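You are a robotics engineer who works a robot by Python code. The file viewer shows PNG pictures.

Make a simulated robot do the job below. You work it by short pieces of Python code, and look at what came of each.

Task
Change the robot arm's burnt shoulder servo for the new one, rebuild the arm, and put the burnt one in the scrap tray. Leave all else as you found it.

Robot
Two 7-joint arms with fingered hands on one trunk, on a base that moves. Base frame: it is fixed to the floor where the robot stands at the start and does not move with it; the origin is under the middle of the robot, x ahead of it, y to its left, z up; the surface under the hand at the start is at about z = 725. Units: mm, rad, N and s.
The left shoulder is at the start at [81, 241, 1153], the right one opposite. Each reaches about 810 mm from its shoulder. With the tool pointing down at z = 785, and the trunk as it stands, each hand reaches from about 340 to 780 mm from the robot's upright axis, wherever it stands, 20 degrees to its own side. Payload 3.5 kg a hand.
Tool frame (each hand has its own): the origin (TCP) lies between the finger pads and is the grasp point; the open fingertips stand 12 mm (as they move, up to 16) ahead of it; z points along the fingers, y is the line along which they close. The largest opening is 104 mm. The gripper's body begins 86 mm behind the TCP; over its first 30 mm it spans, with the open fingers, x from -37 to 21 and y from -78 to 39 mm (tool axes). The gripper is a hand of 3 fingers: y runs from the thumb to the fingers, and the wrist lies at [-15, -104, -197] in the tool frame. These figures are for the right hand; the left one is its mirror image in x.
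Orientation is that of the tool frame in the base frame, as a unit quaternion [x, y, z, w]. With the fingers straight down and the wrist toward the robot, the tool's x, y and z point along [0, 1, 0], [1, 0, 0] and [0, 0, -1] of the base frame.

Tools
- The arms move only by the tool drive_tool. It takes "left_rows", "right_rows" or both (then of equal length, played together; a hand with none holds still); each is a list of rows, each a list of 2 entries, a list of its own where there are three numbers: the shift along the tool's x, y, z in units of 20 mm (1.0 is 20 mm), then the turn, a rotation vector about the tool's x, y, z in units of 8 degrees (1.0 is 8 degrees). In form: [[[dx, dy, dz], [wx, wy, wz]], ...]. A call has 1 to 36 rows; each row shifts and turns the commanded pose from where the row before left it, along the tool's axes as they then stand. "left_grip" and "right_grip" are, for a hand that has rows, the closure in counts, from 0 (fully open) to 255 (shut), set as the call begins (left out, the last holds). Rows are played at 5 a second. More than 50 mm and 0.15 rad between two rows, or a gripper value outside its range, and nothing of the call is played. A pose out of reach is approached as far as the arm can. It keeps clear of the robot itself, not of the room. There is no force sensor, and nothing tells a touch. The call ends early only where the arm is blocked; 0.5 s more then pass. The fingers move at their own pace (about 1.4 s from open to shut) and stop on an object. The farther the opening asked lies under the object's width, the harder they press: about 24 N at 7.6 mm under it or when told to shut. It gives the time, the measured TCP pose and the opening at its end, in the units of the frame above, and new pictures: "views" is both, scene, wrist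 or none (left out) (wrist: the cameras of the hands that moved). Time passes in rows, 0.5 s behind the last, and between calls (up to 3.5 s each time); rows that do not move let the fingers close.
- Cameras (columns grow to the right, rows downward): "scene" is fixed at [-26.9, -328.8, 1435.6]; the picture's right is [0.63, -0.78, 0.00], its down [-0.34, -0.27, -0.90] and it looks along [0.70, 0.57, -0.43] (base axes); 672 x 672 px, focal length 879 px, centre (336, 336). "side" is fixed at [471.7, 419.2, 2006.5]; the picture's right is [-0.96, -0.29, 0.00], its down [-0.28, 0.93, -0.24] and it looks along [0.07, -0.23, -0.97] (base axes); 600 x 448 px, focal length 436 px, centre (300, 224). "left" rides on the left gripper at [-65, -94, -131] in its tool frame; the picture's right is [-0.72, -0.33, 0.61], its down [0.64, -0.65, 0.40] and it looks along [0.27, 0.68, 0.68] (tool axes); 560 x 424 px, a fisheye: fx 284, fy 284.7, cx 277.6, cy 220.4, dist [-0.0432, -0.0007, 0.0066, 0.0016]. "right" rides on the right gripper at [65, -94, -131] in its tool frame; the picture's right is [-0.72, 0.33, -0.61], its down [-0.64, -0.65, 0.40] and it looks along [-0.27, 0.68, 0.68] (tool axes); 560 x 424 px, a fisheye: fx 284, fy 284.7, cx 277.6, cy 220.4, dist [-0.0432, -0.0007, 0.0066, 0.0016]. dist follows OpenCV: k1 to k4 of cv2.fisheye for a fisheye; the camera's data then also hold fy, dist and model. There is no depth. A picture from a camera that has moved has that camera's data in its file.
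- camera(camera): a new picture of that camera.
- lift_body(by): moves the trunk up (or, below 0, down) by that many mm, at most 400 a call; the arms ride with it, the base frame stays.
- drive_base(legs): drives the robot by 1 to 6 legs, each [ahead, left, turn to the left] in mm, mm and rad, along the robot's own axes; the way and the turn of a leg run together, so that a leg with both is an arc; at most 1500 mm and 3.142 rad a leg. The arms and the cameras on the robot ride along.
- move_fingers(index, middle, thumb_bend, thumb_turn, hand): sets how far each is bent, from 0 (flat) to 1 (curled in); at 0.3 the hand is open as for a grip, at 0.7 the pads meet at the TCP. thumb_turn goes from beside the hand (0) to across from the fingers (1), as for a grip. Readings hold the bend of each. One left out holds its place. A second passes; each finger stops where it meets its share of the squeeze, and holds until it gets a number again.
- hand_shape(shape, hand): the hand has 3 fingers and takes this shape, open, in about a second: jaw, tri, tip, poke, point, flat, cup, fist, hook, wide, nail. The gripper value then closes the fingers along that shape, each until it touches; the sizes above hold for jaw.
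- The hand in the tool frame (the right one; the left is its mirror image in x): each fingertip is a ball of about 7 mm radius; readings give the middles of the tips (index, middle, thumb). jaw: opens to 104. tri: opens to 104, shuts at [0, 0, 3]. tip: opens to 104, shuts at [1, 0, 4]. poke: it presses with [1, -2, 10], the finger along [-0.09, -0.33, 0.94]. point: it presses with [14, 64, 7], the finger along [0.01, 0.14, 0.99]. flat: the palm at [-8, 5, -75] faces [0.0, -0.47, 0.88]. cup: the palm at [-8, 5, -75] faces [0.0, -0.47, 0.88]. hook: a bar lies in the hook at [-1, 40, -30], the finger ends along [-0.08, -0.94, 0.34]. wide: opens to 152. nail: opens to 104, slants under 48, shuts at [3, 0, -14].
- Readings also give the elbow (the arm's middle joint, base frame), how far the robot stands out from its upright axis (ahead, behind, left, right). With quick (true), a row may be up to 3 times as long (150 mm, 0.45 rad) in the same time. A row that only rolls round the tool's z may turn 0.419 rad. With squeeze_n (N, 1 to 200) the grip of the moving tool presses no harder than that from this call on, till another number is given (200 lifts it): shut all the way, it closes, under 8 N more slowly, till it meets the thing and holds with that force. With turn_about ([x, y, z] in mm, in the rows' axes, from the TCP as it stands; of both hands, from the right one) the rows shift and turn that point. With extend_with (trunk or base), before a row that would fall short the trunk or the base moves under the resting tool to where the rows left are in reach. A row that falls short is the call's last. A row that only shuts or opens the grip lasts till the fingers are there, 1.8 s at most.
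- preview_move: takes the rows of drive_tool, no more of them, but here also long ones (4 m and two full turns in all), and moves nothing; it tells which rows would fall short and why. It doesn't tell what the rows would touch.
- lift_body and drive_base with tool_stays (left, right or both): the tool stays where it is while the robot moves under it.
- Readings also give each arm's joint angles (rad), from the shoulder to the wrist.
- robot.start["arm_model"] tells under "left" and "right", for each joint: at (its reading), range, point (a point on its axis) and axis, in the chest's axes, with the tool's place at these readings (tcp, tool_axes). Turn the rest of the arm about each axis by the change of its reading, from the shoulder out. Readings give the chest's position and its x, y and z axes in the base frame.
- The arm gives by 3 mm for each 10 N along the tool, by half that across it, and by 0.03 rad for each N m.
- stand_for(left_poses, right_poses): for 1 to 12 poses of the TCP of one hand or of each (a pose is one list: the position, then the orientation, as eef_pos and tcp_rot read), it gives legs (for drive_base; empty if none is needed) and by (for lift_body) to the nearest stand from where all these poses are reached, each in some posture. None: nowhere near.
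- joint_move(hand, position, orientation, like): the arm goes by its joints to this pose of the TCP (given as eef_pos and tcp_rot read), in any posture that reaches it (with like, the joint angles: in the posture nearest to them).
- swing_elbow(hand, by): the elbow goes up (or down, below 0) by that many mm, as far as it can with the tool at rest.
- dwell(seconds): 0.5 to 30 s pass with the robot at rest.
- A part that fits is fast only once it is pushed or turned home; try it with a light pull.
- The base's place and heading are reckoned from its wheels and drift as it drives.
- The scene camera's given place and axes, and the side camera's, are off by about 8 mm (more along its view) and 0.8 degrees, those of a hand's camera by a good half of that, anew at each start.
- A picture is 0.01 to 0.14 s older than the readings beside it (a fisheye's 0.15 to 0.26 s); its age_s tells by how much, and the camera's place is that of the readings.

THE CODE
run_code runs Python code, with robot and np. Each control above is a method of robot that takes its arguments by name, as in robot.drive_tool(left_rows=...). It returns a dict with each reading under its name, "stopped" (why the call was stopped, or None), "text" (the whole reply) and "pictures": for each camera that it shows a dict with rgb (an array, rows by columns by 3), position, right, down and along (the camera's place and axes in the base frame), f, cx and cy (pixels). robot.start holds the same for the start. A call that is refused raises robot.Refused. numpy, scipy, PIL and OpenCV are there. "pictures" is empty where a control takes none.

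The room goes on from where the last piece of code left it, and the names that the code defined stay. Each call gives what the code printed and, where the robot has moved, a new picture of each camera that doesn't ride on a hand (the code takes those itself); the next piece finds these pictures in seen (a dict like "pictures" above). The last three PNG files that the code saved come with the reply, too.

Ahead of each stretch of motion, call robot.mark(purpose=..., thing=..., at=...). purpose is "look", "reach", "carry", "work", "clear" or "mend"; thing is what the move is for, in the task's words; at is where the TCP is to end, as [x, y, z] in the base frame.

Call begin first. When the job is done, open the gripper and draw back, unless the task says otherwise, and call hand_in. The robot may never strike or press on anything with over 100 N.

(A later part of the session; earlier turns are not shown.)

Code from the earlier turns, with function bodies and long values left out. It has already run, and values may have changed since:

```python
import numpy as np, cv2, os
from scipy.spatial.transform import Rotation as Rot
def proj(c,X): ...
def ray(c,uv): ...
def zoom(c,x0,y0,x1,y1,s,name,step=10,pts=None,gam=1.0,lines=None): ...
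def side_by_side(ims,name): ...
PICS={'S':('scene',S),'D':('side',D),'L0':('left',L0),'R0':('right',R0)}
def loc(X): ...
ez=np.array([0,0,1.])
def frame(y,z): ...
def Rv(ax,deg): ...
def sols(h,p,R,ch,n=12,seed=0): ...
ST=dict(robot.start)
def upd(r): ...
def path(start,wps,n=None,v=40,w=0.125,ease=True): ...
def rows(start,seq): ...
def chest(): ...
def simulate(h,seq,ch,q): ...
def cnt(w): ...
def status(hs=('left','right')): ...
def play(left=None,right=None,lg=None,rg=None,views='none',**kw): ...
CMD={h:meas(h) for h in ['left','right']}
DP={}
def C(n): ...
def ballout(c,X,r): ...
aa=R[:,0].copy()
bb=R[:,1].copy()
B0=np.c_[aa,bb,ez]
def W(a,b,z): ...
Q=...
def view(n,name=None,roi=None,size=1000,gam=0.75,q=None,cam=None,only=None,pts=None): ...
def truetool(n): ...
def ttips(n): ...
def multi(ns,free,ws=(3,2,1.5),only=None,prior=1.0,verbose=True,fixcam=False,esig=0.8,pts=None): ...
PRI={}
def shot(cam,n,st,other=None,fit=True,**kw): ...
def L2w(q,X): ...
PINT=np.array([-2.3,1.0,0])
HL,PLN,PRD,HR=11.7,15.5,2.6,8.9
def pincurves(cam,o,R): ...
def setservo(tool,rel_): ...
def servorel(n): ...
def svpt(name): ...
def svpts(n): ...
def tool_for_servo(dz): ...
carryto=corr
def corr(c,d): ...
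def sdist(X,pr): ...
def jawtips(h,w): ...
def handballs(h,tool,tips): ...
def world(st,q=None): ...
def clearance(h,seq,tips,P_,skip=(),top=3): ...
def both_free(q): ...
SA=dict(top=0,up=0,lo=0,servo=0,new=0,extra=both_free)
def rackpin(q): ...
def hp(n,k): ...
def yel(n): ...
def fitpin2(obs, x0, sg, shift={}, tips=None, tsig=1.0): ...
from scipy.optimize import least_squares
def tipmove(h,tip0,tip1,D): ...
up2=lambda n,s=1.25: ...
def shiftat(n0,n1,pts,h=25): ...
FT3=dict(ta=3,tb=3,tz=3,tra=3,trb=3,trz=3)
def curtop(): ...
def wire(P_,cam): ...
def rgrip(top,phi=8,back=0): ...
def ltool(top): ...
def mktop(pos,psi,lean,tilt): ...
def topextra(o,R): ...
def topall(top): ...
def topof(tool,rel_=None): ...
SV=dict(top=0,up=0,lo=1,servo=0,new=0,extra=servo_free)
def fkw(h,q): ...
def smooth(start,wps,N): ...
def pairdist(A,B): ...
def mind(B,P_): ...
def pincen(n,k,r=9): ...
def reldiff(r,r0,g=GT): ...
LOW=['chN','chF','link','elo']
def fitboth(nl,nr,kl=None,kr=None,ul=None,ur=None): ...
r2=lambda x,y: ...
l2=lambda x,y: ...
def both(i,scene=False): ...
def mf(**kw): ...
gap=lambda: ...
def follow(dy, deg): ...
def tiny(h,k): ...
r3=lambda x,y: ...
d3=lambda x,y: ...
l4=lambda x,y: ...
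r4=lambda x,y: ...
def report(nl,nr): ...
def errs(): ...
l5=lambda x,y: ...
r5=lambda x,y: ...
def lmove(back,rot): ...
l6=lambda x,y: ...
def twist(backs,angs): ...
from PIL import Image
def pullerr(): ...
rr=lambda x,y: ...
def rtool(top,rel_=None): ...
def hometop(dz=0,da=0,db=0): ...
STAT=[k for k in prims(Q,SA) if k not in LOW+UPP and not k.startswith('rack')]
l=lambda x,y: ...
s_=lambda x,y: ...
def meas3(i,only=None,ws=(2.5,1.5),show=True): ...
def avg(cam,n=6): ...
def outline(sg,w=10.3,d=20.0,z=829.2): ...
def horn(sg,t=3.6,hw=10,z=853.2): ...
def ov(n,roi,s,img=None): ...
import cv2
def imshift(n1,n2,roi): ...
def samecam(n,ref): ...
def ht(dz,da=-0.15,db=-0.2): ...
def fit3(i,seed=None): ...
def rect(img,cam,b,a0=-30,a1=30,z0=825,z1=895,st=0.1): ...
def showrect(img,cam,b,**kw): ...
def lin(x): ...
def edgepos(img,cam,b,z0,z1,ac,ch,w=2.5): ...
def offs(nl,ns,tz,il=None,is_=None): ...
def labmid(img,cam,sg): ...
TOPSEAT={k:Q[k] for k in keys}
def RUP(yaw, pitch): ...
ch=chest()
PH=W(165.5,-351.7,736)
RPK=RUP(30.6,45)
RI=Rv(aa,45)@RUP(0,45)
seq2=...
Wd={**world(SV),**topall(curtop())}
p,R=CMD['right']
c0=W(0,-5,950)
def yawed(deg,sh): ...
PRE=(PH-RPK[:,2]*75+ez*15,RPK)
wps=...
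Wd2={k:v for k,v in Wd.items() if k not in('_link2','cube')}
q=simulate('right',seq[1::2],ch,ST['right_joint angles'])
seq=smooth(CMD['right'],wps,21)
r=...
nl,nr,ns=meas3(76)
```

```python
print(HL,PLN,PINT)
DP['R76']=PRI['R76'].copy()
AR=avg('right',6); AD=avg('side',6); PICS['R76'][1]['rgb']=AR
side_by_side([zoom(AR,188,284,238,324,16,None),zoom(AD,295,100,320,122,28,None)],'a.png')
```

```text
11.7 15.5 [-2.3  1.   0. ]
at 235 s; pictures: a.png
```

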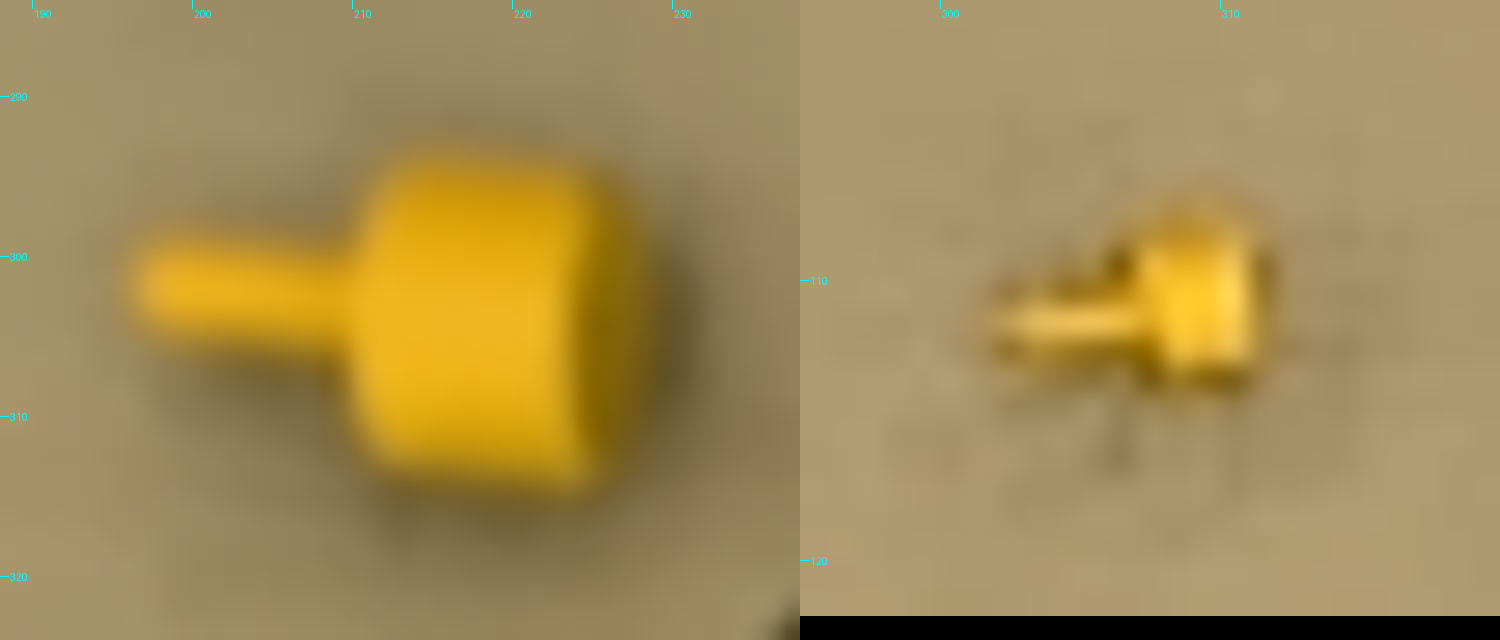

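```python
def yellow(img):
    f=img.astype(float); return (f[...,0]-f[...,2])/(f[...,0]+8)
def contour(img,roi,th,up=6):
    x0,y0,x1,y1=roi; y=cv2.resize(yellow(img[y0:y1,x0:x1]).astype(np.float32),None,fx=up,fy=up,interpolation=cv2.INTER_CUBIC)
    cs,_=cv2.findContours((y>th).astype(np.uint8),cv2.RETR_EXTERNAL,cv2.CHAIN_APPROX_NONE); c=max(cs,key=len)[:,0,:]
    return (c[::4]+0.5)/up+[x0,y0]
def pinsdf(X,c,u,hr=9.0,sr=2.6):
    # c: head centre, u: axis toward the tip
    d=X-c; t=d@u; r=np.linalg.norm(d-t[...,None]*u,axis=-1)
    e=0.7; q1=r-(hr-e); q2=np.abs(t)-(HL/2-e); head=np.minimum(np.maximum(q1,q2),0)+np.hypot(np.maximum(q1,0),np.maximum(q2,0))-e
    tt=np.clip(t,0,HL/2+PLN-sr); sh=np.hypot(t-tt,r)-sr
    return np.minimum(head,sh)
def raydist(cam,uv,c,u,**kw):
    D=np.array([ray(cam,p) for p in uv]); D/=np.linalg.norm(D,axis=1)[:,None]; t0=(c-cam['position'])@D.T
    T=t0[:,None]+np.linspace(-22,22,221)[None]; X=cam['position']+D[:,None]*T[...,None]
    return pinsdf(X,c,u,**kw).min(1)
cam=C('R76'); y=yellow(AR[284:324,188:238]); print(np.percentile(y,[10,50,90,98]).round(2))
cn=contour(AR,(188,284,238,324),0.66)
def f(x):
    u=B0@np.array([np.cos(np.radians(x[2])),np.sin(np.radians(x[2])),0]); return raydist(cam,cn,W(x[0],x[1],736),u)-x[3]
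s=least_squares(f,[165.5,-351.7,30,0],loss='soft_l1',f_scale=0.4); print(s.x.round(2),np.std(s.fun).round(2))
x=s.x; PH=W(x[0],x[1],736); PYAW=x[2]; u=B0@np.array([np.cos(np.radians(x[2])),np.sin(np.radians(x[2])),0])
def pinlines(cam,c,u):
    R=frame(np.cross(u,ez)+1e-6*bb,u); cv=pincurves(cam,c-u*HL/2,R); return [L for k in('face','inner','side','shaft','tip') for L in cv[k]]
zoom(AR,188,284,238,324,16,'a.png',lines=pinlines(cam,PH,u),pts=cn[::3])
```

```text
[0.35 0.38 0.86 0.93]
[ 166.48 -351.01   42.86    0.12] 0.35
at 235 s; pictures: a.png
```

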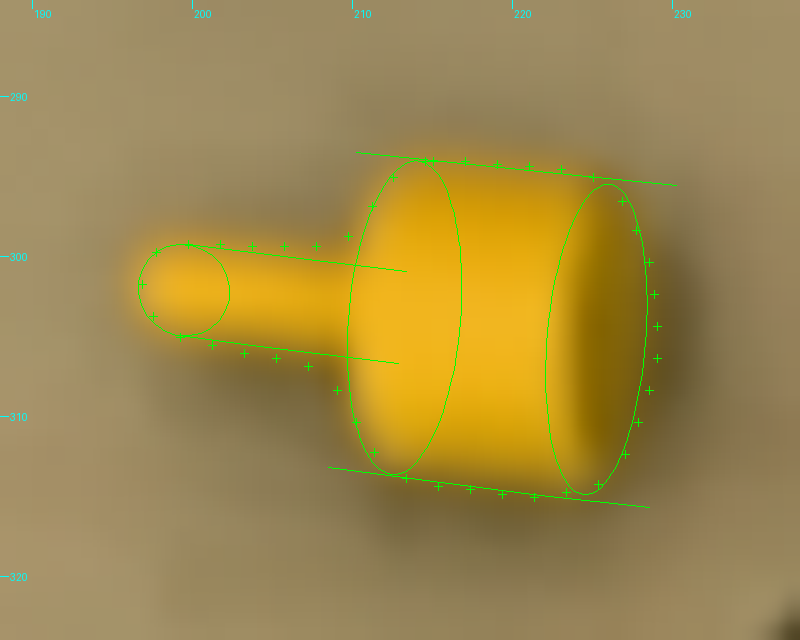

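```python
shot('side','D76',SA,fit=False)
def shifted(cam,lines,img,roi):
    x0,y0,x1,y1=roi; y=yellow(img[y0:y1,x0:x1]); w=np.maximum(y-np.median(y)-0.12,0); yy,xx=np.mgrid[y0:y1,x0:x1]+.5
    c=np.array([(w*xx).sum(),(w*yy).sum()])/w.sum(); return c
ims=[]
for n,img,h in(('D76',AD,11),('L68',PICS['L68'][1]['rgb'],14),('L69',PICS['L69'][1]['rgb'],14)):
    cam=C(n); c=proj(cam,PH+u*2)[0]; roi=[int(v) for v in (c[0]-h,c[1]-h,c[0]+h,c[1]+h)]; c2=shifted(cam,None,img,roi); print(n,c2-c)
    ims.append(zoom(img,*roi,500/2/h,None,lines=[L+c2-c for L in pinlines(cam,PH,u)]))
side_by_side(ims,'a.png')
```

```text
D76 [-0.58  0.27]
L68 [6.29 5.94]
L69 [ 7.88 -0.95]
at 235 s; pictures: a.png
```

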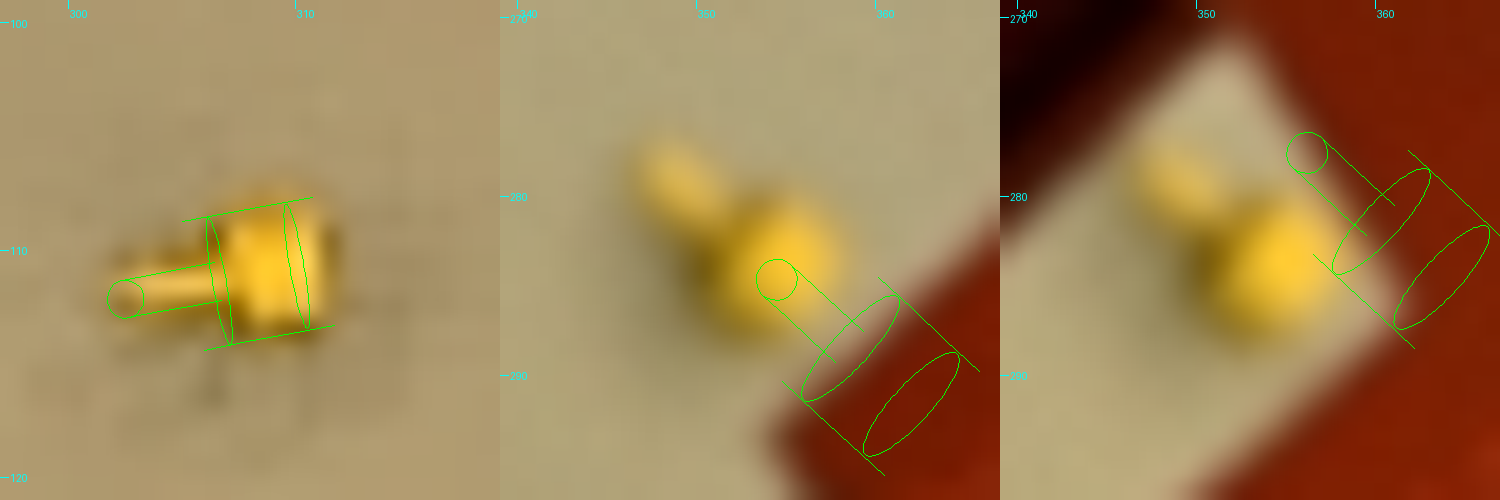

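```python
PYAW=42.0; RPK=RUP(PYAW,45); PINCH=np.array([0.7,-0.3,3.7])
PICK=(PH+ez*0.5-RPK@PINCH,RPK)
def truecmd(h,n,des):
    # command that takes the hand from its true pose in picture n to des
    return carryto(h,truetool(n),des)
ABOVE=(PICK[0]+ez*16-RPK[:,2]*6,RPK)
seq=path(CMD['right'],[ABOVE,PICK]); simulate('right',seq,chest(),ST['right_joint angles'])
print(robot.preview_move(right_rows=rows(CMD['right'],seq))['text'])
```

```text
0 [ 127. -375.  800.] [ 0.65  1.27 -1.77  1.23 -0.83 -0.62 -2.36] e0 el [-169. -351. 1185.] wr [ -56. -366.  929.]
1 [ 144. -366.  787.] [ 0.62  1.19 -1.71  1.08 -0.99 -0.55 -2.25] e0 el [-163. -339. 1165.] wr [ -39. -369.  916.]
2 [ 159. -358.  765.] [ 0.58  1.06 -1.67  0.83 -1.33 -0.49 -1.97] e0 el [-155. -316. 1133.] wr [ -23. -376.  894.]
3 [ 164. -354.  746.] [ 0.56  0.94 -1.67  0.61 -1.53 -0.5  -1.74] e0 el [-150. -291. 1106.] wr [ -18. -377.  875.]
4 [ 164. -353.  739.] [ 0.55  0.88 -1.67  0.51 -1.61 -0.5  -1.64] e0 el [-150. -279. 1093.] wr [ -17. -376.  867.]
every row is in reach
right fingertips at the last pose, as now bent (base frame): [[674.0, -305.0, 736.0], [610.0, -270.0, 763.0], [619.0, -202.0, 737.0]]
at 235 s; pictures: scene, side
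```

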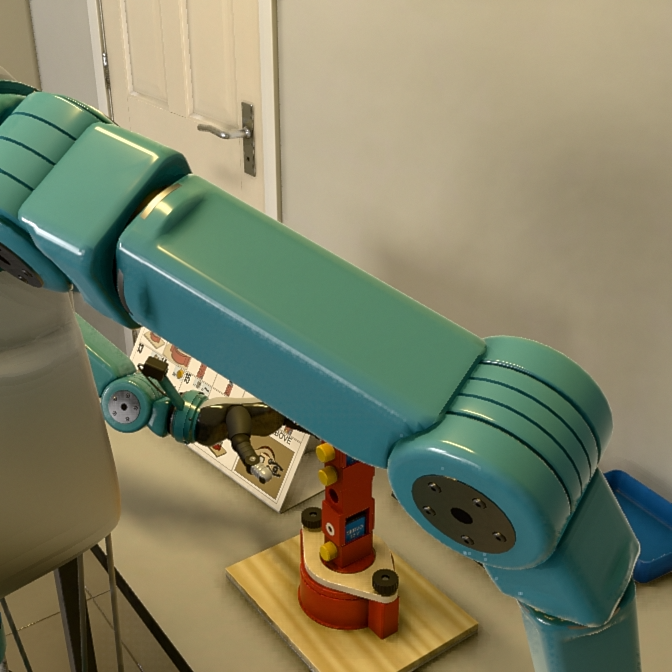

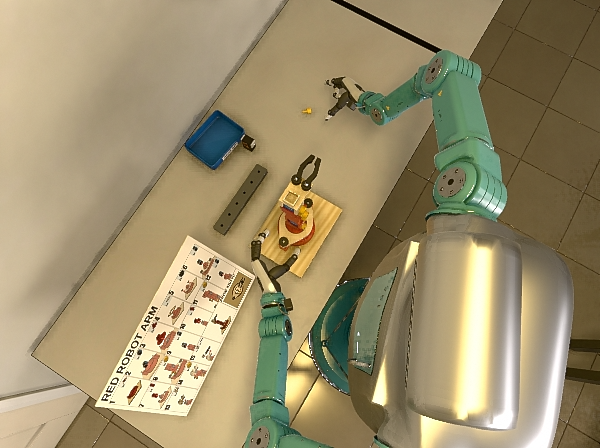

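```python
ABOVE=(PICK[0]+ez*8-RPK[:,2]*3,RPK)
r=play(right=smooth(CMD['right'],[(PICK[0]+ez*30-RPK[:,2]*15,RPK),truecmd('right','R76',ABOVE)],8),rg=cnt(36))
shot('right','R77',SA,fit=False); DP['R77']=PRI['R77'].copy(); AR=avg('right',4); PICS['R77'][1]['rgb']=AR
cam=C('R77'); tt=ttips('R77'); print([loc(t).round(1) for t in tt])
c=proj(cam,PH)[0]
zoom(AR,c[0]-55,c[1]-50,c[0]+65,c[1]+50,10,'a.png',lines=pinlines(cam,PH,u)+[ballout(cam,tt[0],7),ballout(cam,tt[2],7)])
```

```text
t 237.0 stopped None
right loc [ 162.2  -354.93  749.6 ] err(loc) [ 1.64 -0.51  0.1 ] rot err deg [ 0.29 -0.47  0.05] w 33.8 tips [[0.3, 24.6, 4.1], [-9.0, -4.4, -46.7], [-0.6, -26.0, 4.0]] q [0.634, 0.953, -1.855, 0.648, -1.391, -0.538, -1.752] el [-145. -292. 1114.]
R77 tool(cam) [ 163.32 -354.94  748.13] minus cmd [ 2.76 -0.53 -1.37] rot [ 0.2  -0.41  0.13] minus reading [ 1.12 -0.01 -1.47]
[array([ 181.5, -371.1,  746.1]), array([ 130.6, -378. ,  775.5]), array([ 147.1, -334. ,  745.6])]
at 237 s; pictures: scene, side, a.png
```

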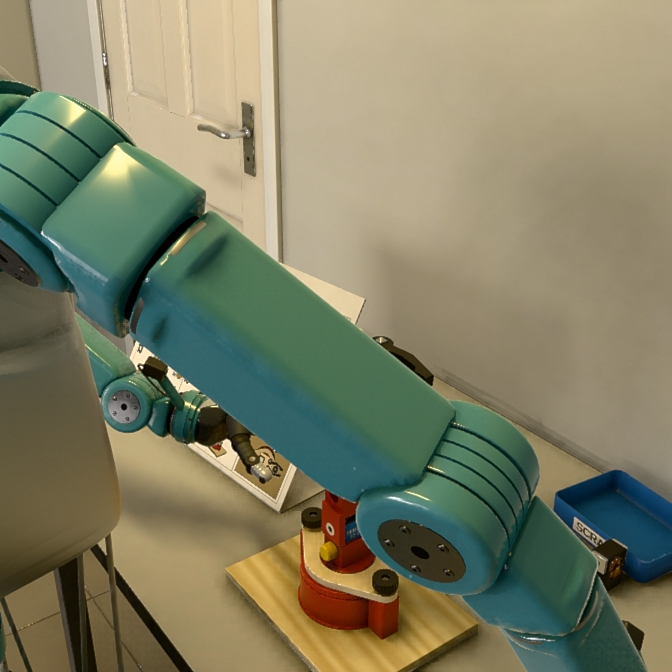

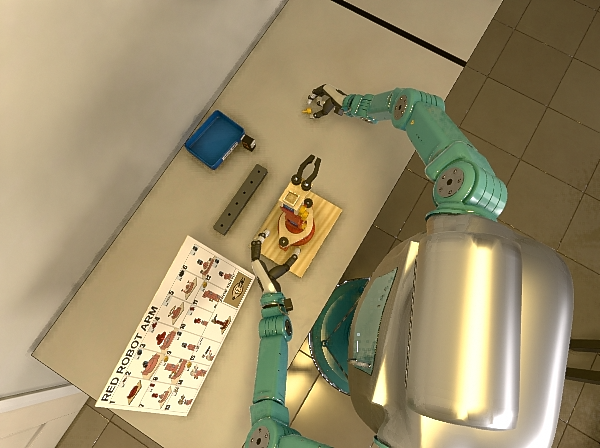

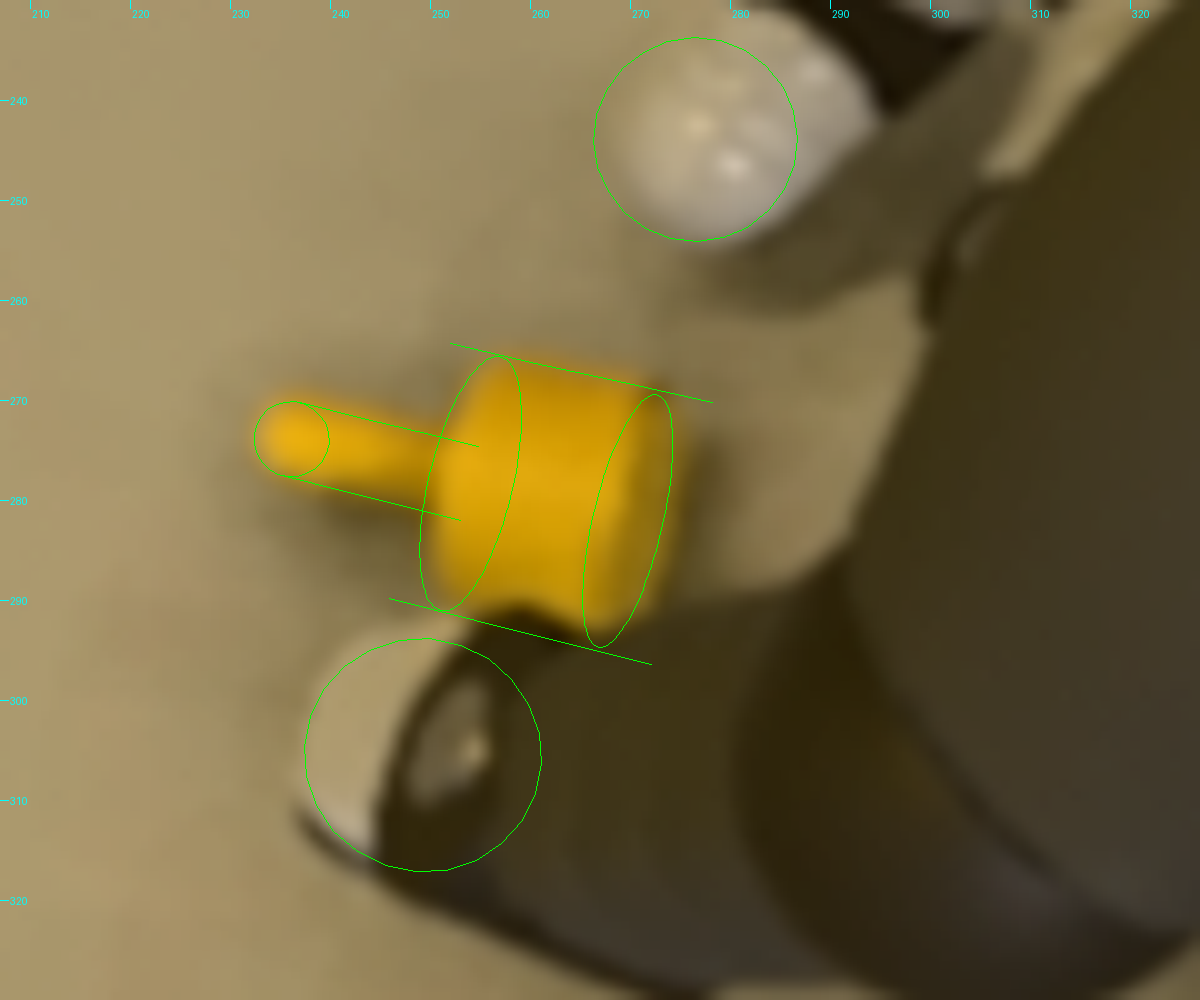

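```python
mid=(tt[0]+tt[2])/2; tgt=W(166.15,-351.3,736.6); d=tgt-mid; print(loc(mid),B0.T@d)
p,R=CMD['right']
r=play(right=[(p+d*0.45,R),(p+d*0.85,R),(p+d,R)])
r=play(right=[CMD['right']]*2,rg=cnt(8),squeeze_n=5)
shot('right','R78',SA,fit=False); DP['R78']=PRI['R78'].copy(); AR=avg('right',4); PICS['R78'][1]['rgb']=AR
cam=C('R78'); tt=ttips('R78'); print([loc(t).round(1) for t in tt])
c=proj(cam,PH)[0]
zoom(AR,c[0]-55,c[1]-50,c[0]+65,c[1]+50,10,'a.png',lines=pinlines(cam,PH,u)+[ballout(cam,tt[0],7),ballout(cam,tt[2],7)])
```

```text
[ 164.34 -352.57  745.89] [ 1.81  1.27 -9.29]
t 237.9 stopped None
right loc [ 164.81 -353.02  740.  ] err(loc) [ 2.43  0.13 -0.21] rot err deg [ 0.29 -0.47  0.05] w 33.8 tips [[0.3, 24.6, 4.1], [-9.0, -4.4, -46.7], [-0.6, -26.0, 4.0]] q [0.618, 0.892, -1.874, 0.546, -1.431, -0.541, -1.67] el [-145. -279. 1100.]
t 239.0 stopped None
right loc [ 164.86 -353.21  740.2 ] err(loc) [ 2.48 -0.06 -0.01] rot err deg [ 0.15 -0.35 -0.01] w 17.3 tips [[-0.1, 15.0, 3.1], [-8.8, -3.2, -52.2], [-0.6, -14.4, 2.4]] q [0.618, 0.892, -1.873, 0.546, -1.431, -0.541, -1.672] el [-145. -279. 1100.]
R78 tool(cam) [ 164.03 -353.75  741.16] minus cmd [ 1.65 -0.6   0.95] rot [ 0.16 -0.48 -0.03] minus reading [-0.83 -0.54  0.96]
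[array([ 176. , -363.2,  738.4]), array([ 130.2, -379.9,  771.4]), array([ 155.8, -341.9,  738.6])]
at 239 s; pictures: scene, side, a.png
```

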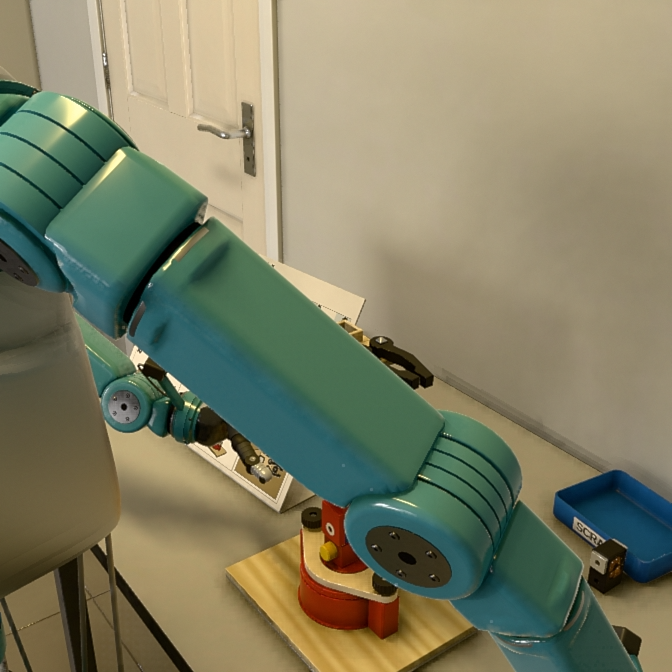

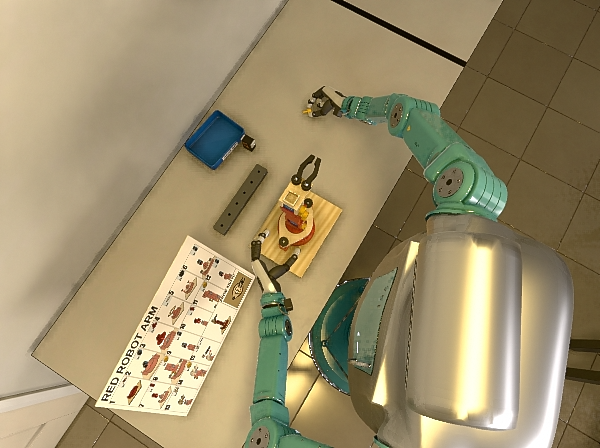

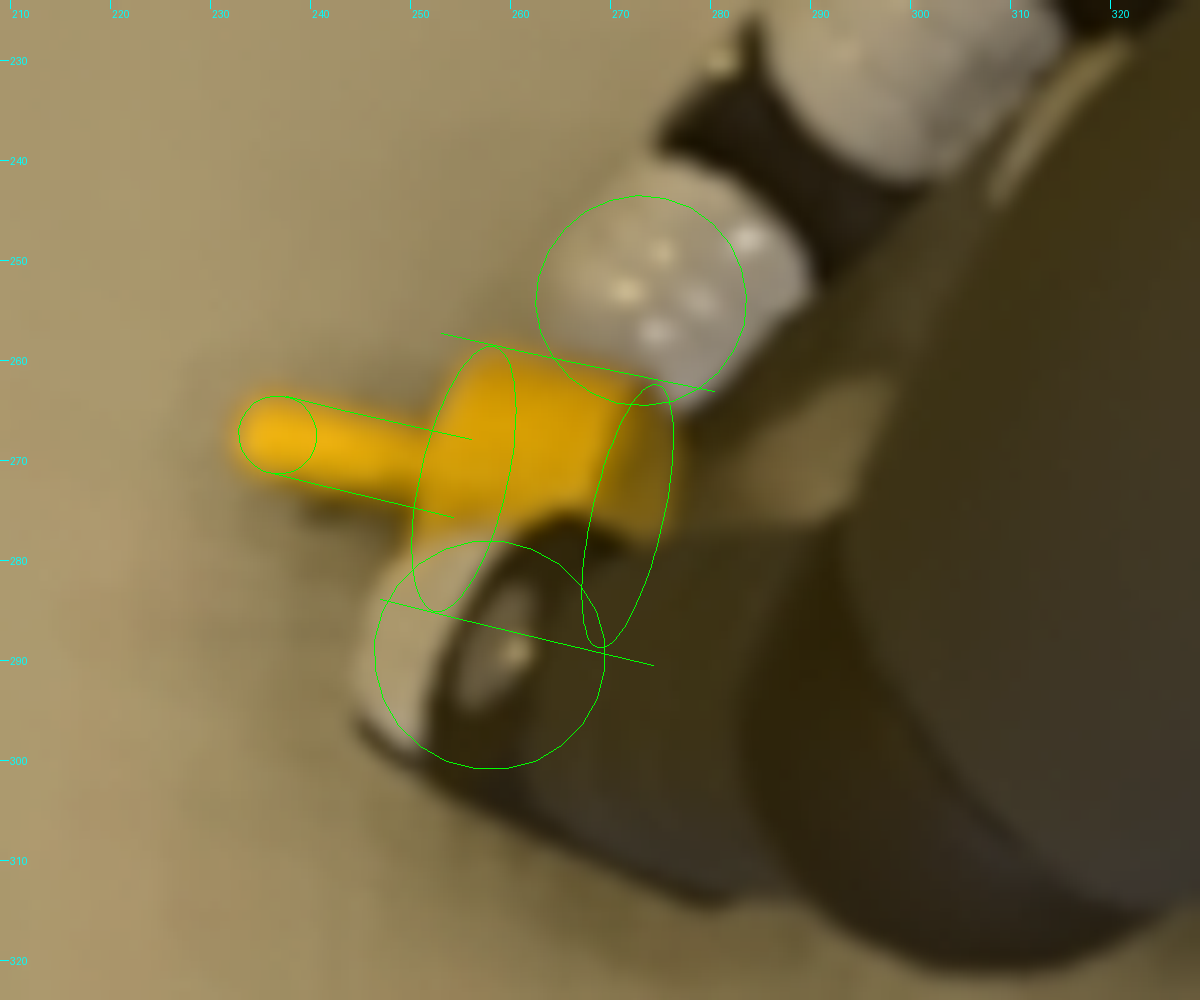

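```python
R78rel=(truetool('R78')[1].T@(PH-truetool('R78')[0]),truetool('R78')[1].T@u); print(R78rel)
RI=Rv(aa,45)@RUP(0,45)
robot.mark(purpose='carry',thing='upper shoulder pin',at=list(map(float,W(-38,1,845))))
p,R=CMD['right']
r=play(right=[(p+ez*d-u*d*0.2,R) for d in (4,12,22,34)])
shot('right','R79',SA,fit=False); DP['R79']=PRI['R79'].copy(); AR=avg('right',4); PICS['R79'][1]['rgb']=AR
side_by_side([zoom(C('R78'),220,235,300,305,10,None),zoom(AR,220,235,300,305,10,None)],'a.png')
print(imshift('R78','R79',(230,258,262,276)))
```

```text
(array([-1.08, -0.48,  5.55]), array([ 0.71, -0.02,  0.71]))
t 240.3 stopped None
right loc [ 158.27 -358.52  774.3 ] err(loc) [ 0.88 -0.75  0.09] rot err deg [ 0.05 -0.38 -0.05] w 15.4 tips [[-0.6, 14.0, 3.8], [-8.6, -3.1, -54.6], [-0.6, -14.4, 2.4]] q [0.665, 1.094, -1.808, 0.876, -1.295, -0.522, -1.941] el [-150. -318. 1144.]
R79 tool(cam) [ 157.77 -359.23  774.1 ] minus cmd [ 0.38 -1.45 -0.1 ] rot [ 0.17 -0.44 -0.07] minus reading [-0.5  -0.71 -0.2 ]
(array([ 8.5 , -1.54], dtype=float32), 0.6971)
at 240 s; pictures: scene, side, a.png
```

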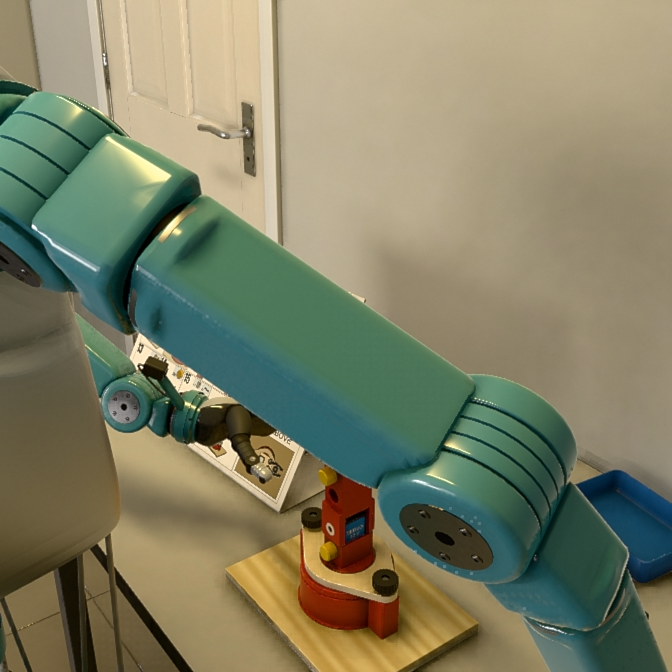

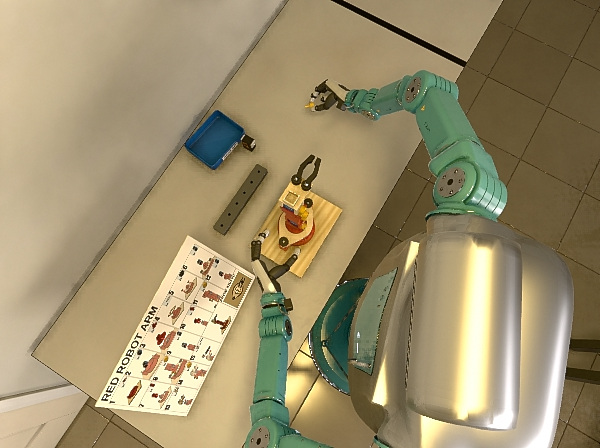

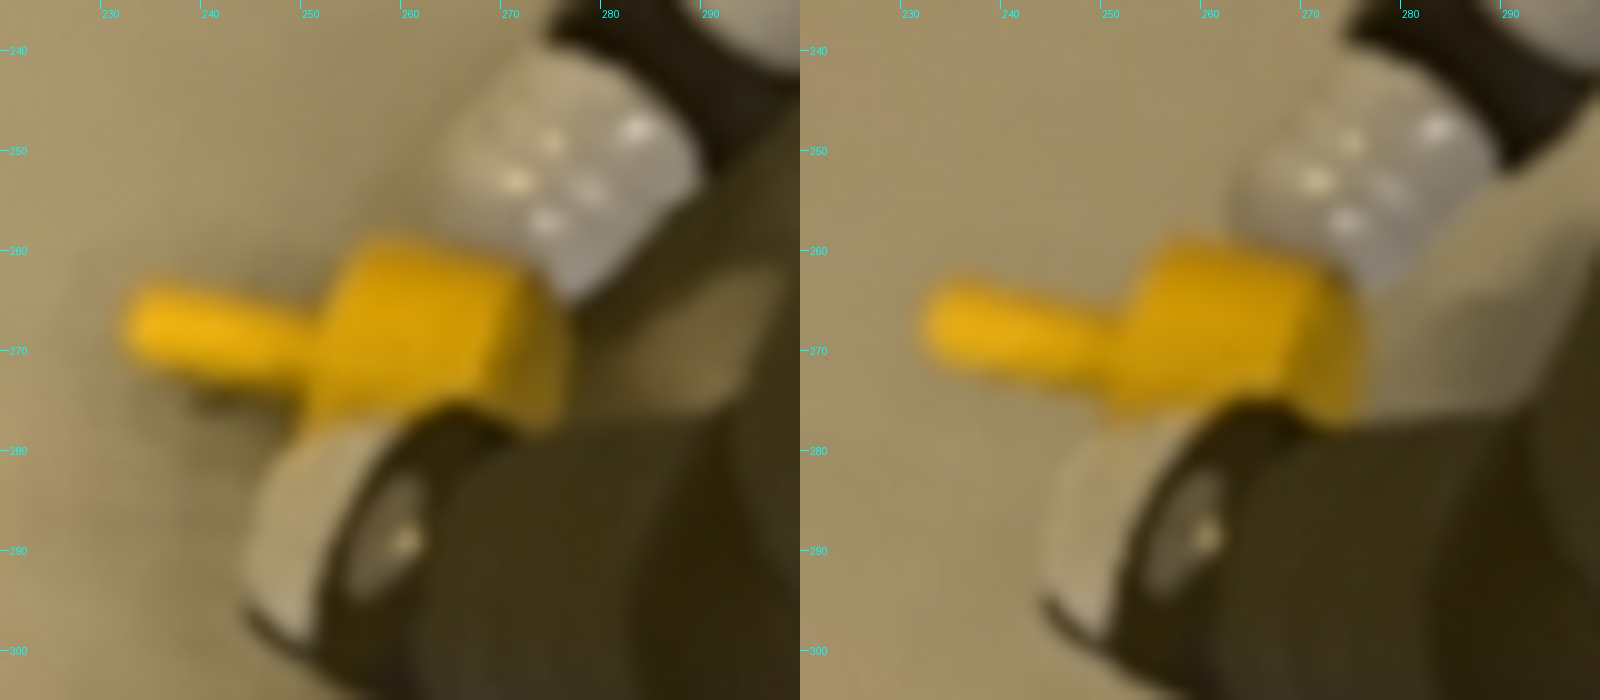

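```python
Q.update(TOPSEAT); HOLE=L2w(Q,np.array([-24.1,0,843.15])); print(loc(HOLE))
PC=np.array([-0.6,-0.5,5.2]); PU=np.array([0.707,-0.01,0.707]); PU/=np.linalg.norm(PU)
def pin_tool(tip,R): return tip-R@(PC+PU*(HL/2+PLN)),R
PREI=pin_tool(HOLE-aa*10,RI)
wps=[(W(120,-325,830),RUP(33,45)),(W(-10,-200,872),Rot.from_matrix(np.array([RI,RPK])).mean().as_matrix()),(PREI[0]-aa*22-bb*35+ez*12,Rot.from_matrix(np.array([RI]*9+[RPK])).mean().as_matrix()),PREI]
seq=smooth(CMD['right'],wps,22)
print(max(np.linalg.norm(r[1])*np.radians(8) for r in rows(CMD['right'],seq)),max(np.linalg.norm(r[0])*20 for r in rows(CMD['right'],seq)))
Wd={**world(SV),**topall(curtop())}; Wd.pop('cube'); tips=[ST['right_fingertips'][0],[-10,15,-25],ST['right_fingertips'][2]]
Lb=handballs('left',CMD['left'],ST['left_fingertips'])
for t_ in seq[8:]+[pin_tool(HOLE+aa*12,RI)]:
    Rb=handballs('right',t_,tips); print(loc(t_[0]).round(),mind(Rb,Wd),pairdist(Lb,Rb))
simulate('right',seq[1::2],chest(),ST['right_joint angles'])
print(robot.preview_move(right_rows=rows(CMD['right'],seq+[pin_tool(HOLE+aa*15,RI)]))['text'])
```

```text
[-22.48   1.61 842.27]
0.08090044636840873 34.00408511647517
[  46. -264.  862.] (109, 'jaws', 'cam') (315, 'thumb', 'cam')
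[  22. -241.  868.] (96, 'jaws', 'cam') (293, 'index', 'thumb')
[  -0. -216.  871.] (86, 'jaws', 'cam') (270, 'index', 'thumb')
[ -16. -188.  872.] (76, 'jaws', 'cam') (242, 'thumb', 'thumb')
[ -31. -159.  871.] (68, 'jaws', 'cam') (212, 'thumb', 'thumb')
[ -45. -129.  869.] (66, 'jaws', 'cam') (181, 'thumb', 'thumb')
[ -57. -100.  866.] (63, 'nutB', 'index') (153, 'thumb', 'thumb')
[-67. -75. 863.] (57, 'chN', 'thumb') (129, 'thumb', 'thumb')
[-75. -52. 859.] (49, 'chN', 'thumb') (108, 'thumb', 'thumb')
[-79. -35. 856.] (48, 'chN', 'thumb') (93, 'thumb', 'thumb')
[-74. -22. 852.] (42, 'chN', 'thumb') (79, 'thumb', 'thumb')
[-66. -12. 849.] (31, 'lo', 'index') (69, 'thumb', 'thumb')
[-59.  -4. 845.] (21, 'lo', 'index') (62, 'thumb', 'thumb')
[-57.  -2. 845.] (19, 'lo', 'index') (60, 'thumb', 'thumb')
[-35.  -2. 845.] (3, 'chN', 'index') (59, 'thumb', 'thumb')
0 [ 152. -353.  785.] [ 0.63  1.17 -1.71  1.03 -1.15 -0.51 -2.15] e0 el [-159. -334. 1160.] wr [ -29. -371.  915.]
1 [ 138. -341.  810.] [ 0.61  1.29 -1.64  1.3  -0.86 -0.57 -2.47] e0 el [-172. -353. 1188.] wr [ -44. -348.  939.]
2 [ 111. -317.  835.] [ 0.6   1.4  -1.63  1.59 -0.61 -0.72 -2.68] e0 el [-185. -368. 1215.] wr [ -70. -313.  966.]
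3 [  71. -285.  854.] [ 0.54  1.49 -1.61  1.83 -0.54 -0.81 -2.67] e0 el [-199. -378. 1238.] wr [-106. -285.  990.]
4 [  22. -241.  868.] [ 0.45  1.54 -1.59  2.07 -0.51 -0.94 -2.6 ] e0 el [-208. -382. 1250.] wr [-150. -249. 1011.]
5 [ -16. -188.  872.] [ 0.38  1.49 -1.58  2.23 -0.47 -1.08 -2.54] e0 el [-206. -379. 1235.] wr [-183. -202. 1020.]
6 [ -45. -129.  869.] [ 0.34  1.34 -1.56  2.34 -0.41 -1.28 -2.52] e0 el [-199. -366. 1191.] wr [-207. -142. 1023.]
7 [-67. -75. 863.] [ 0.31  1.15 -1.54  2.37 -0.37 -1.45 -2.49] e0 el [-195. -341. 1141.] wr [-224.  -90. 1021.]
8 [-79. -35. 856.] [ 0.29  1.   -1.52  2.35 -0.34 -1.54 -2.44] e0 el [-195. -315. 1103.] wr [-233.  -51. 1019.]
9 [-66. -12. 849.] [ 0.33  0.92 -1.49  2.3  -0.27 -1.54 -2.43] e0 el [-188. -297. 1087.] wr [-217.  -28. 1013.]
10 [-57.  -2. 845.] [ 0.35  0.89 -1.48  2.27 -0.23 -1.53 -2.42] e0 el [-182. -288. 1082.] wr [-207.  -19. 1009.]
every row is in reach
right fingertips at the last pose, as now bent (base frame): [[543.0, 126.0, 833.0], [493.0, 125.0, 870.0], [547.0, 145.0, 853.0]]
at 240 s; pictures: scene, side
```

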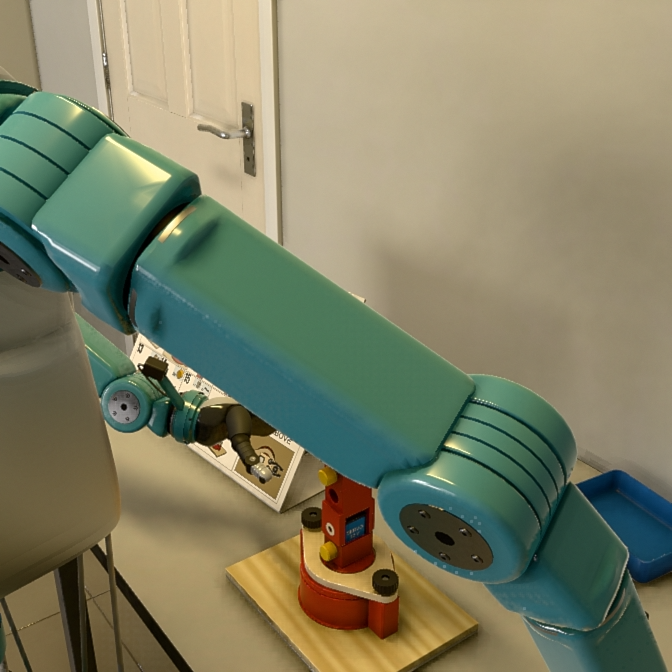

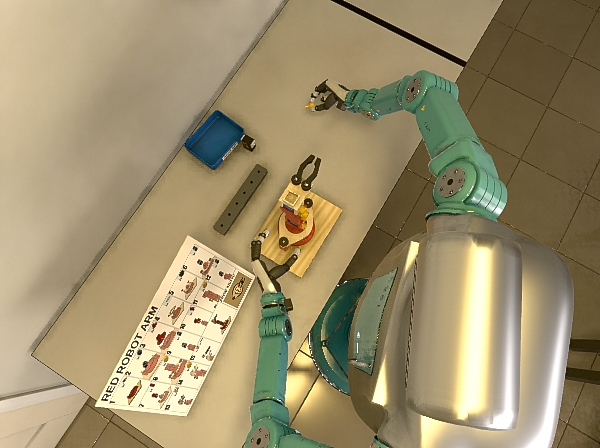

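```python
r=play(right=seq)
nl,nr,ns=meas3(80); print(imshift('L69',nl,(180,330,260,410)))
AL,AR=avg('left',5),avg('right',5); PICS[nl][1]['rgb']=AL; PICS[nr][1]['rgb']=AR
DP[nl]=DP['L69'].copy(); DP[nr]=PRI[nr].copy()
Image.fromarray(np.hstack([AL,AR])).resize((1680,636),Image.LANCZOS).save('a.png')
side_by_side([zoom(AL,300,300,390,390,8.5,None,gam=0.75),zoom(AR,200,225,290,315,8.5,None,gam=0.75)],'b.png')
```

```text
t 245.2 stopped None
right loc [-56.93  -2.93 846.1 ] err(loc) [ 0.15 -1.14  1.43] rot err deg [ 0.35 -0.27  0.14] w 13.8 tips [[0.1, 14.3, 3.9], [-8.5, -1.8, -57.0], [0.0, -12.9, 2.9]] q [0.574, 0.899, -1.726, 2.271, -0.187, -1.55, -2.272] el [-149. -280. 1092.]
L80 tool(cam) [ -4.02  83.54 878.76] minus cmd [ 0.98 -1.46 -1.24] rot [-0.06  0.2   0.38] minus reading [ 0.19  0.83 -2.64]
R80 tool(cam) [-56.45  -3.35 845.15] minus cmd [ 0.63 -1.56  0.48] rot [ 0.22 -0.46  0.14] minus reading [ 0.48 -0.42 -0.95]
(array([0.09, 0.05], dtype=float32), 0.9991)
at 245 s; pictures: scene, side, a.png, b.png
```

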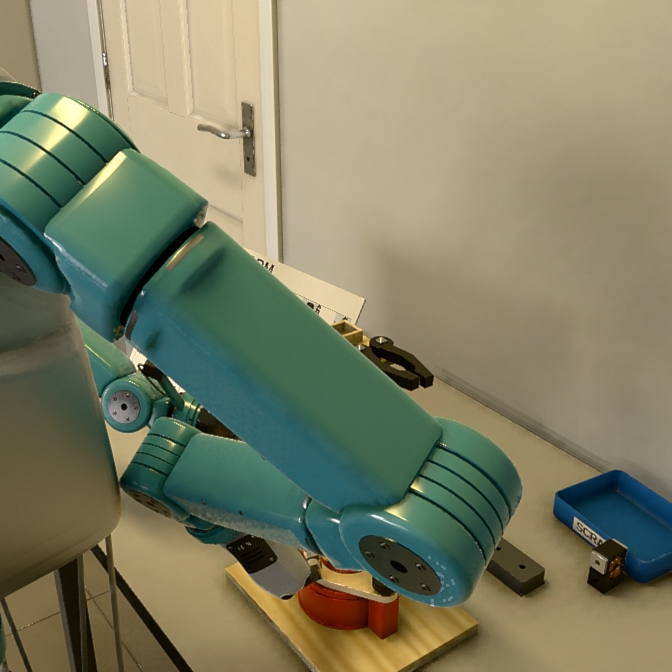

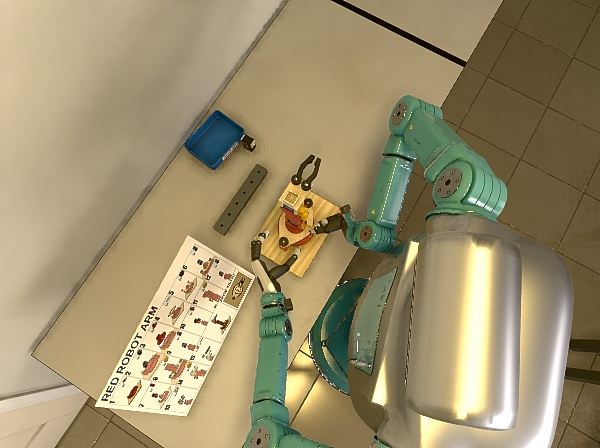

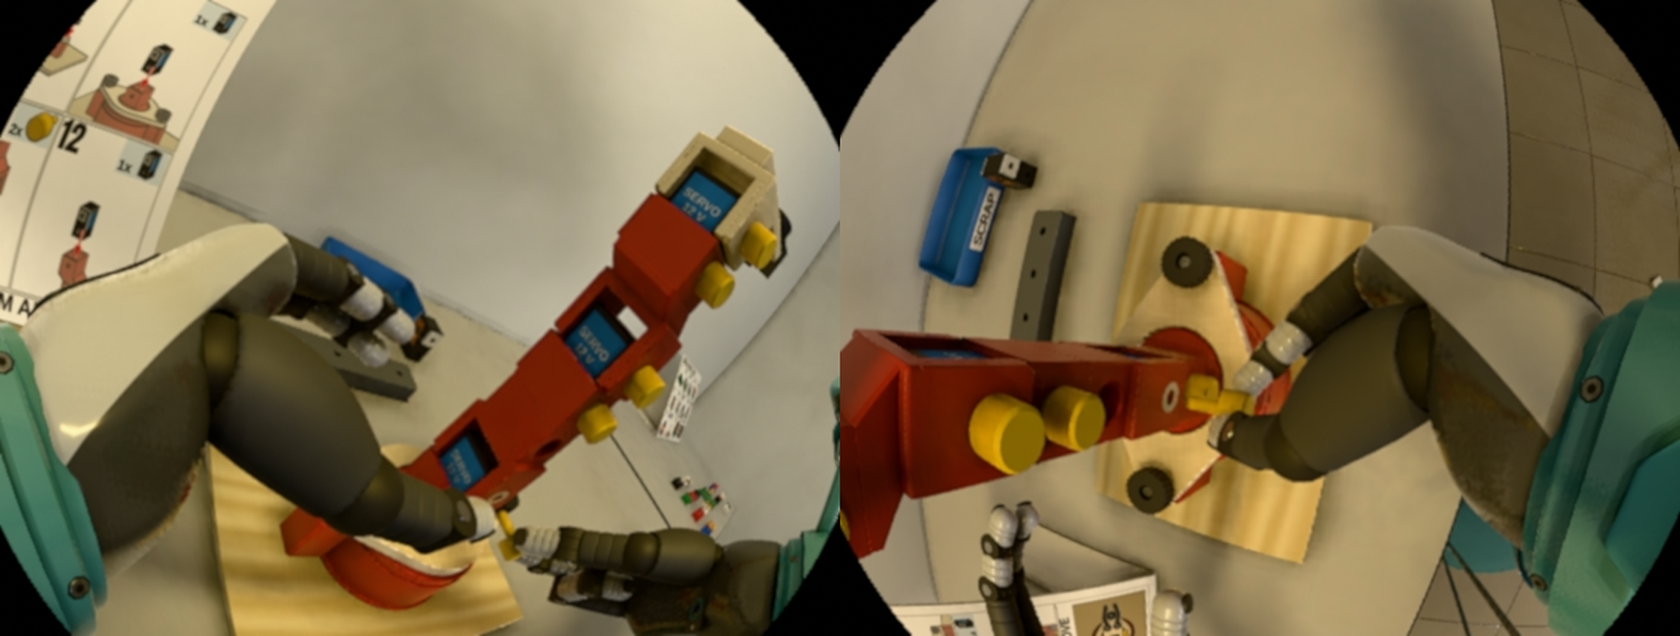

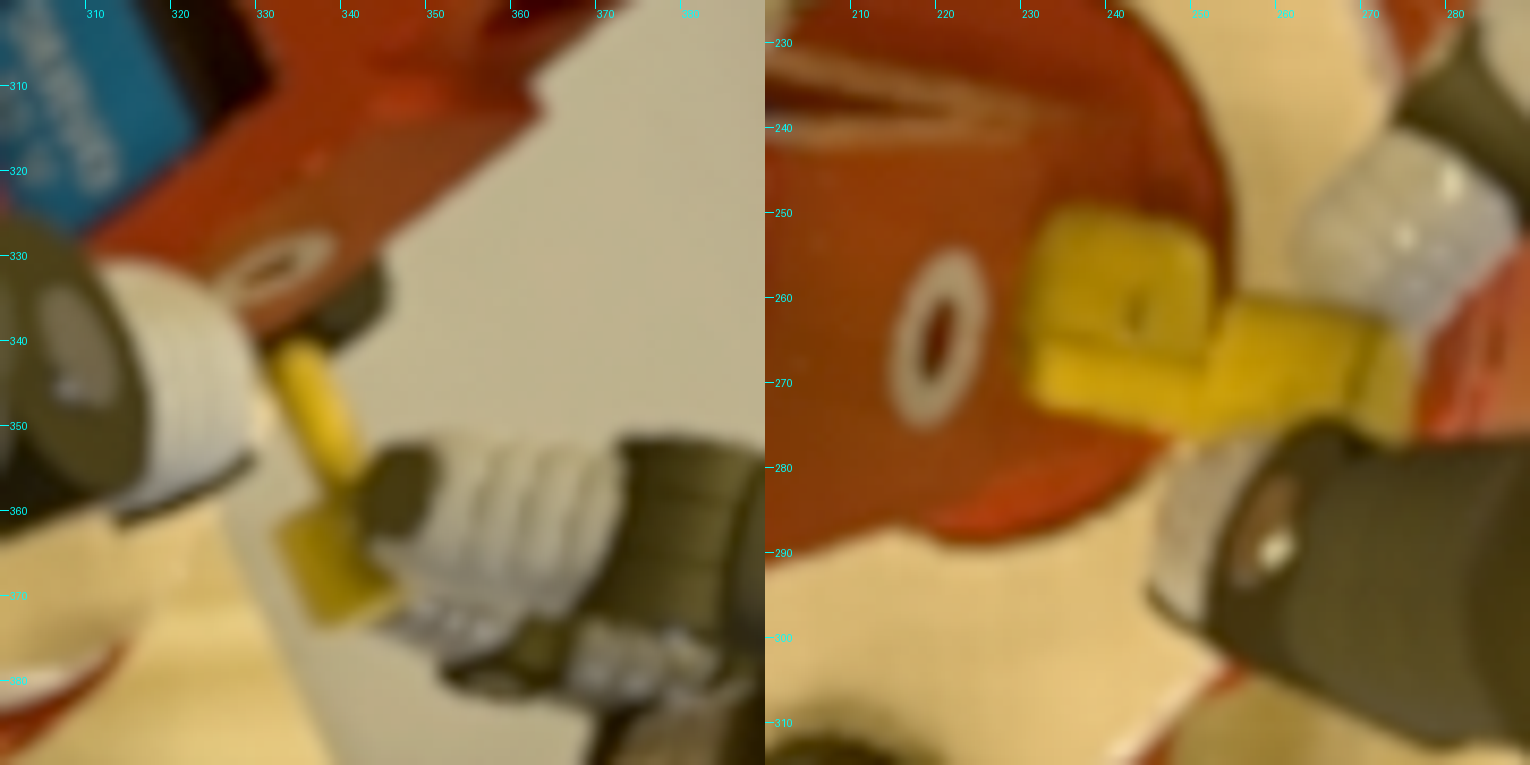

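```python
samecam(nl,'L69'); Q.update(TOPSEAT)
multi([nr],{},ws=(4,2.5,1.5),only=[k for k in STAT+LOW if k!='lo']) if False else None
DPs=dict(DP)
multi([nl,nr],FT3,ws=(3,2,1.5),only=[k for k in STAT+LOW if k not in('lo',)])
def ringlines(cam): 
    return [proj(cam,np.array([L2w(Q,np.array([-24.1,r_*np.cos(t),843.15+r_*np.sin(t)])) for t in np.linspace(0,2*np.pi,40)])) for r_ in(2.8,7)]
tool=truetool(nr); pc=tool[0]+tool[1]@PC; pu=tool[1]@PU
side_by_side([zoom(AL,310,315,370,385,12,None,gam=0.75,lines=ringlines(C(nl))+pinlines(C(nl),pc,pu)),zoom(AR,208,235,280,305,12,None,gam=0.75,lines=ringlines(C(nr))+pinlines(C(nr),pc,pu))],'a.png')
view(nr,'b.png',roi=(60,110,380,400),size=1000)
zoom(AR,500,150,560,220,14,'c.png',gam=0.7)
```

```text
L80 TCP [ -5.29  83.82 879.67] -cmd [-0.29 -1.18 -0.33] rot-cmd(loc) [-0.08  0.06  0.31] dp [ 0.75  0.37 -1.27] sd [0.42 0.35 0.37] n 296
R80 TCP [-56.98  -3.79 844.61] -cmd [ 0.1  -2.   -0.06] rot-cmd(loc) [ 0.27 -0.22  0.01] dp [ 0.24 -0.12  0.31] sd [0.33 0.32 0.23] n 447
{'ta': '1.22±0.17', 'tb': '-0.32±0.11', 'tz': '-0.93±0.23', 'tra': '0.08±0.10', 'trb': '-1.22±0.13', 'trz': '-0.33±0.13'} median res 0.27 px
at 245 s; pictures: a.png, b.png, c.png
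```

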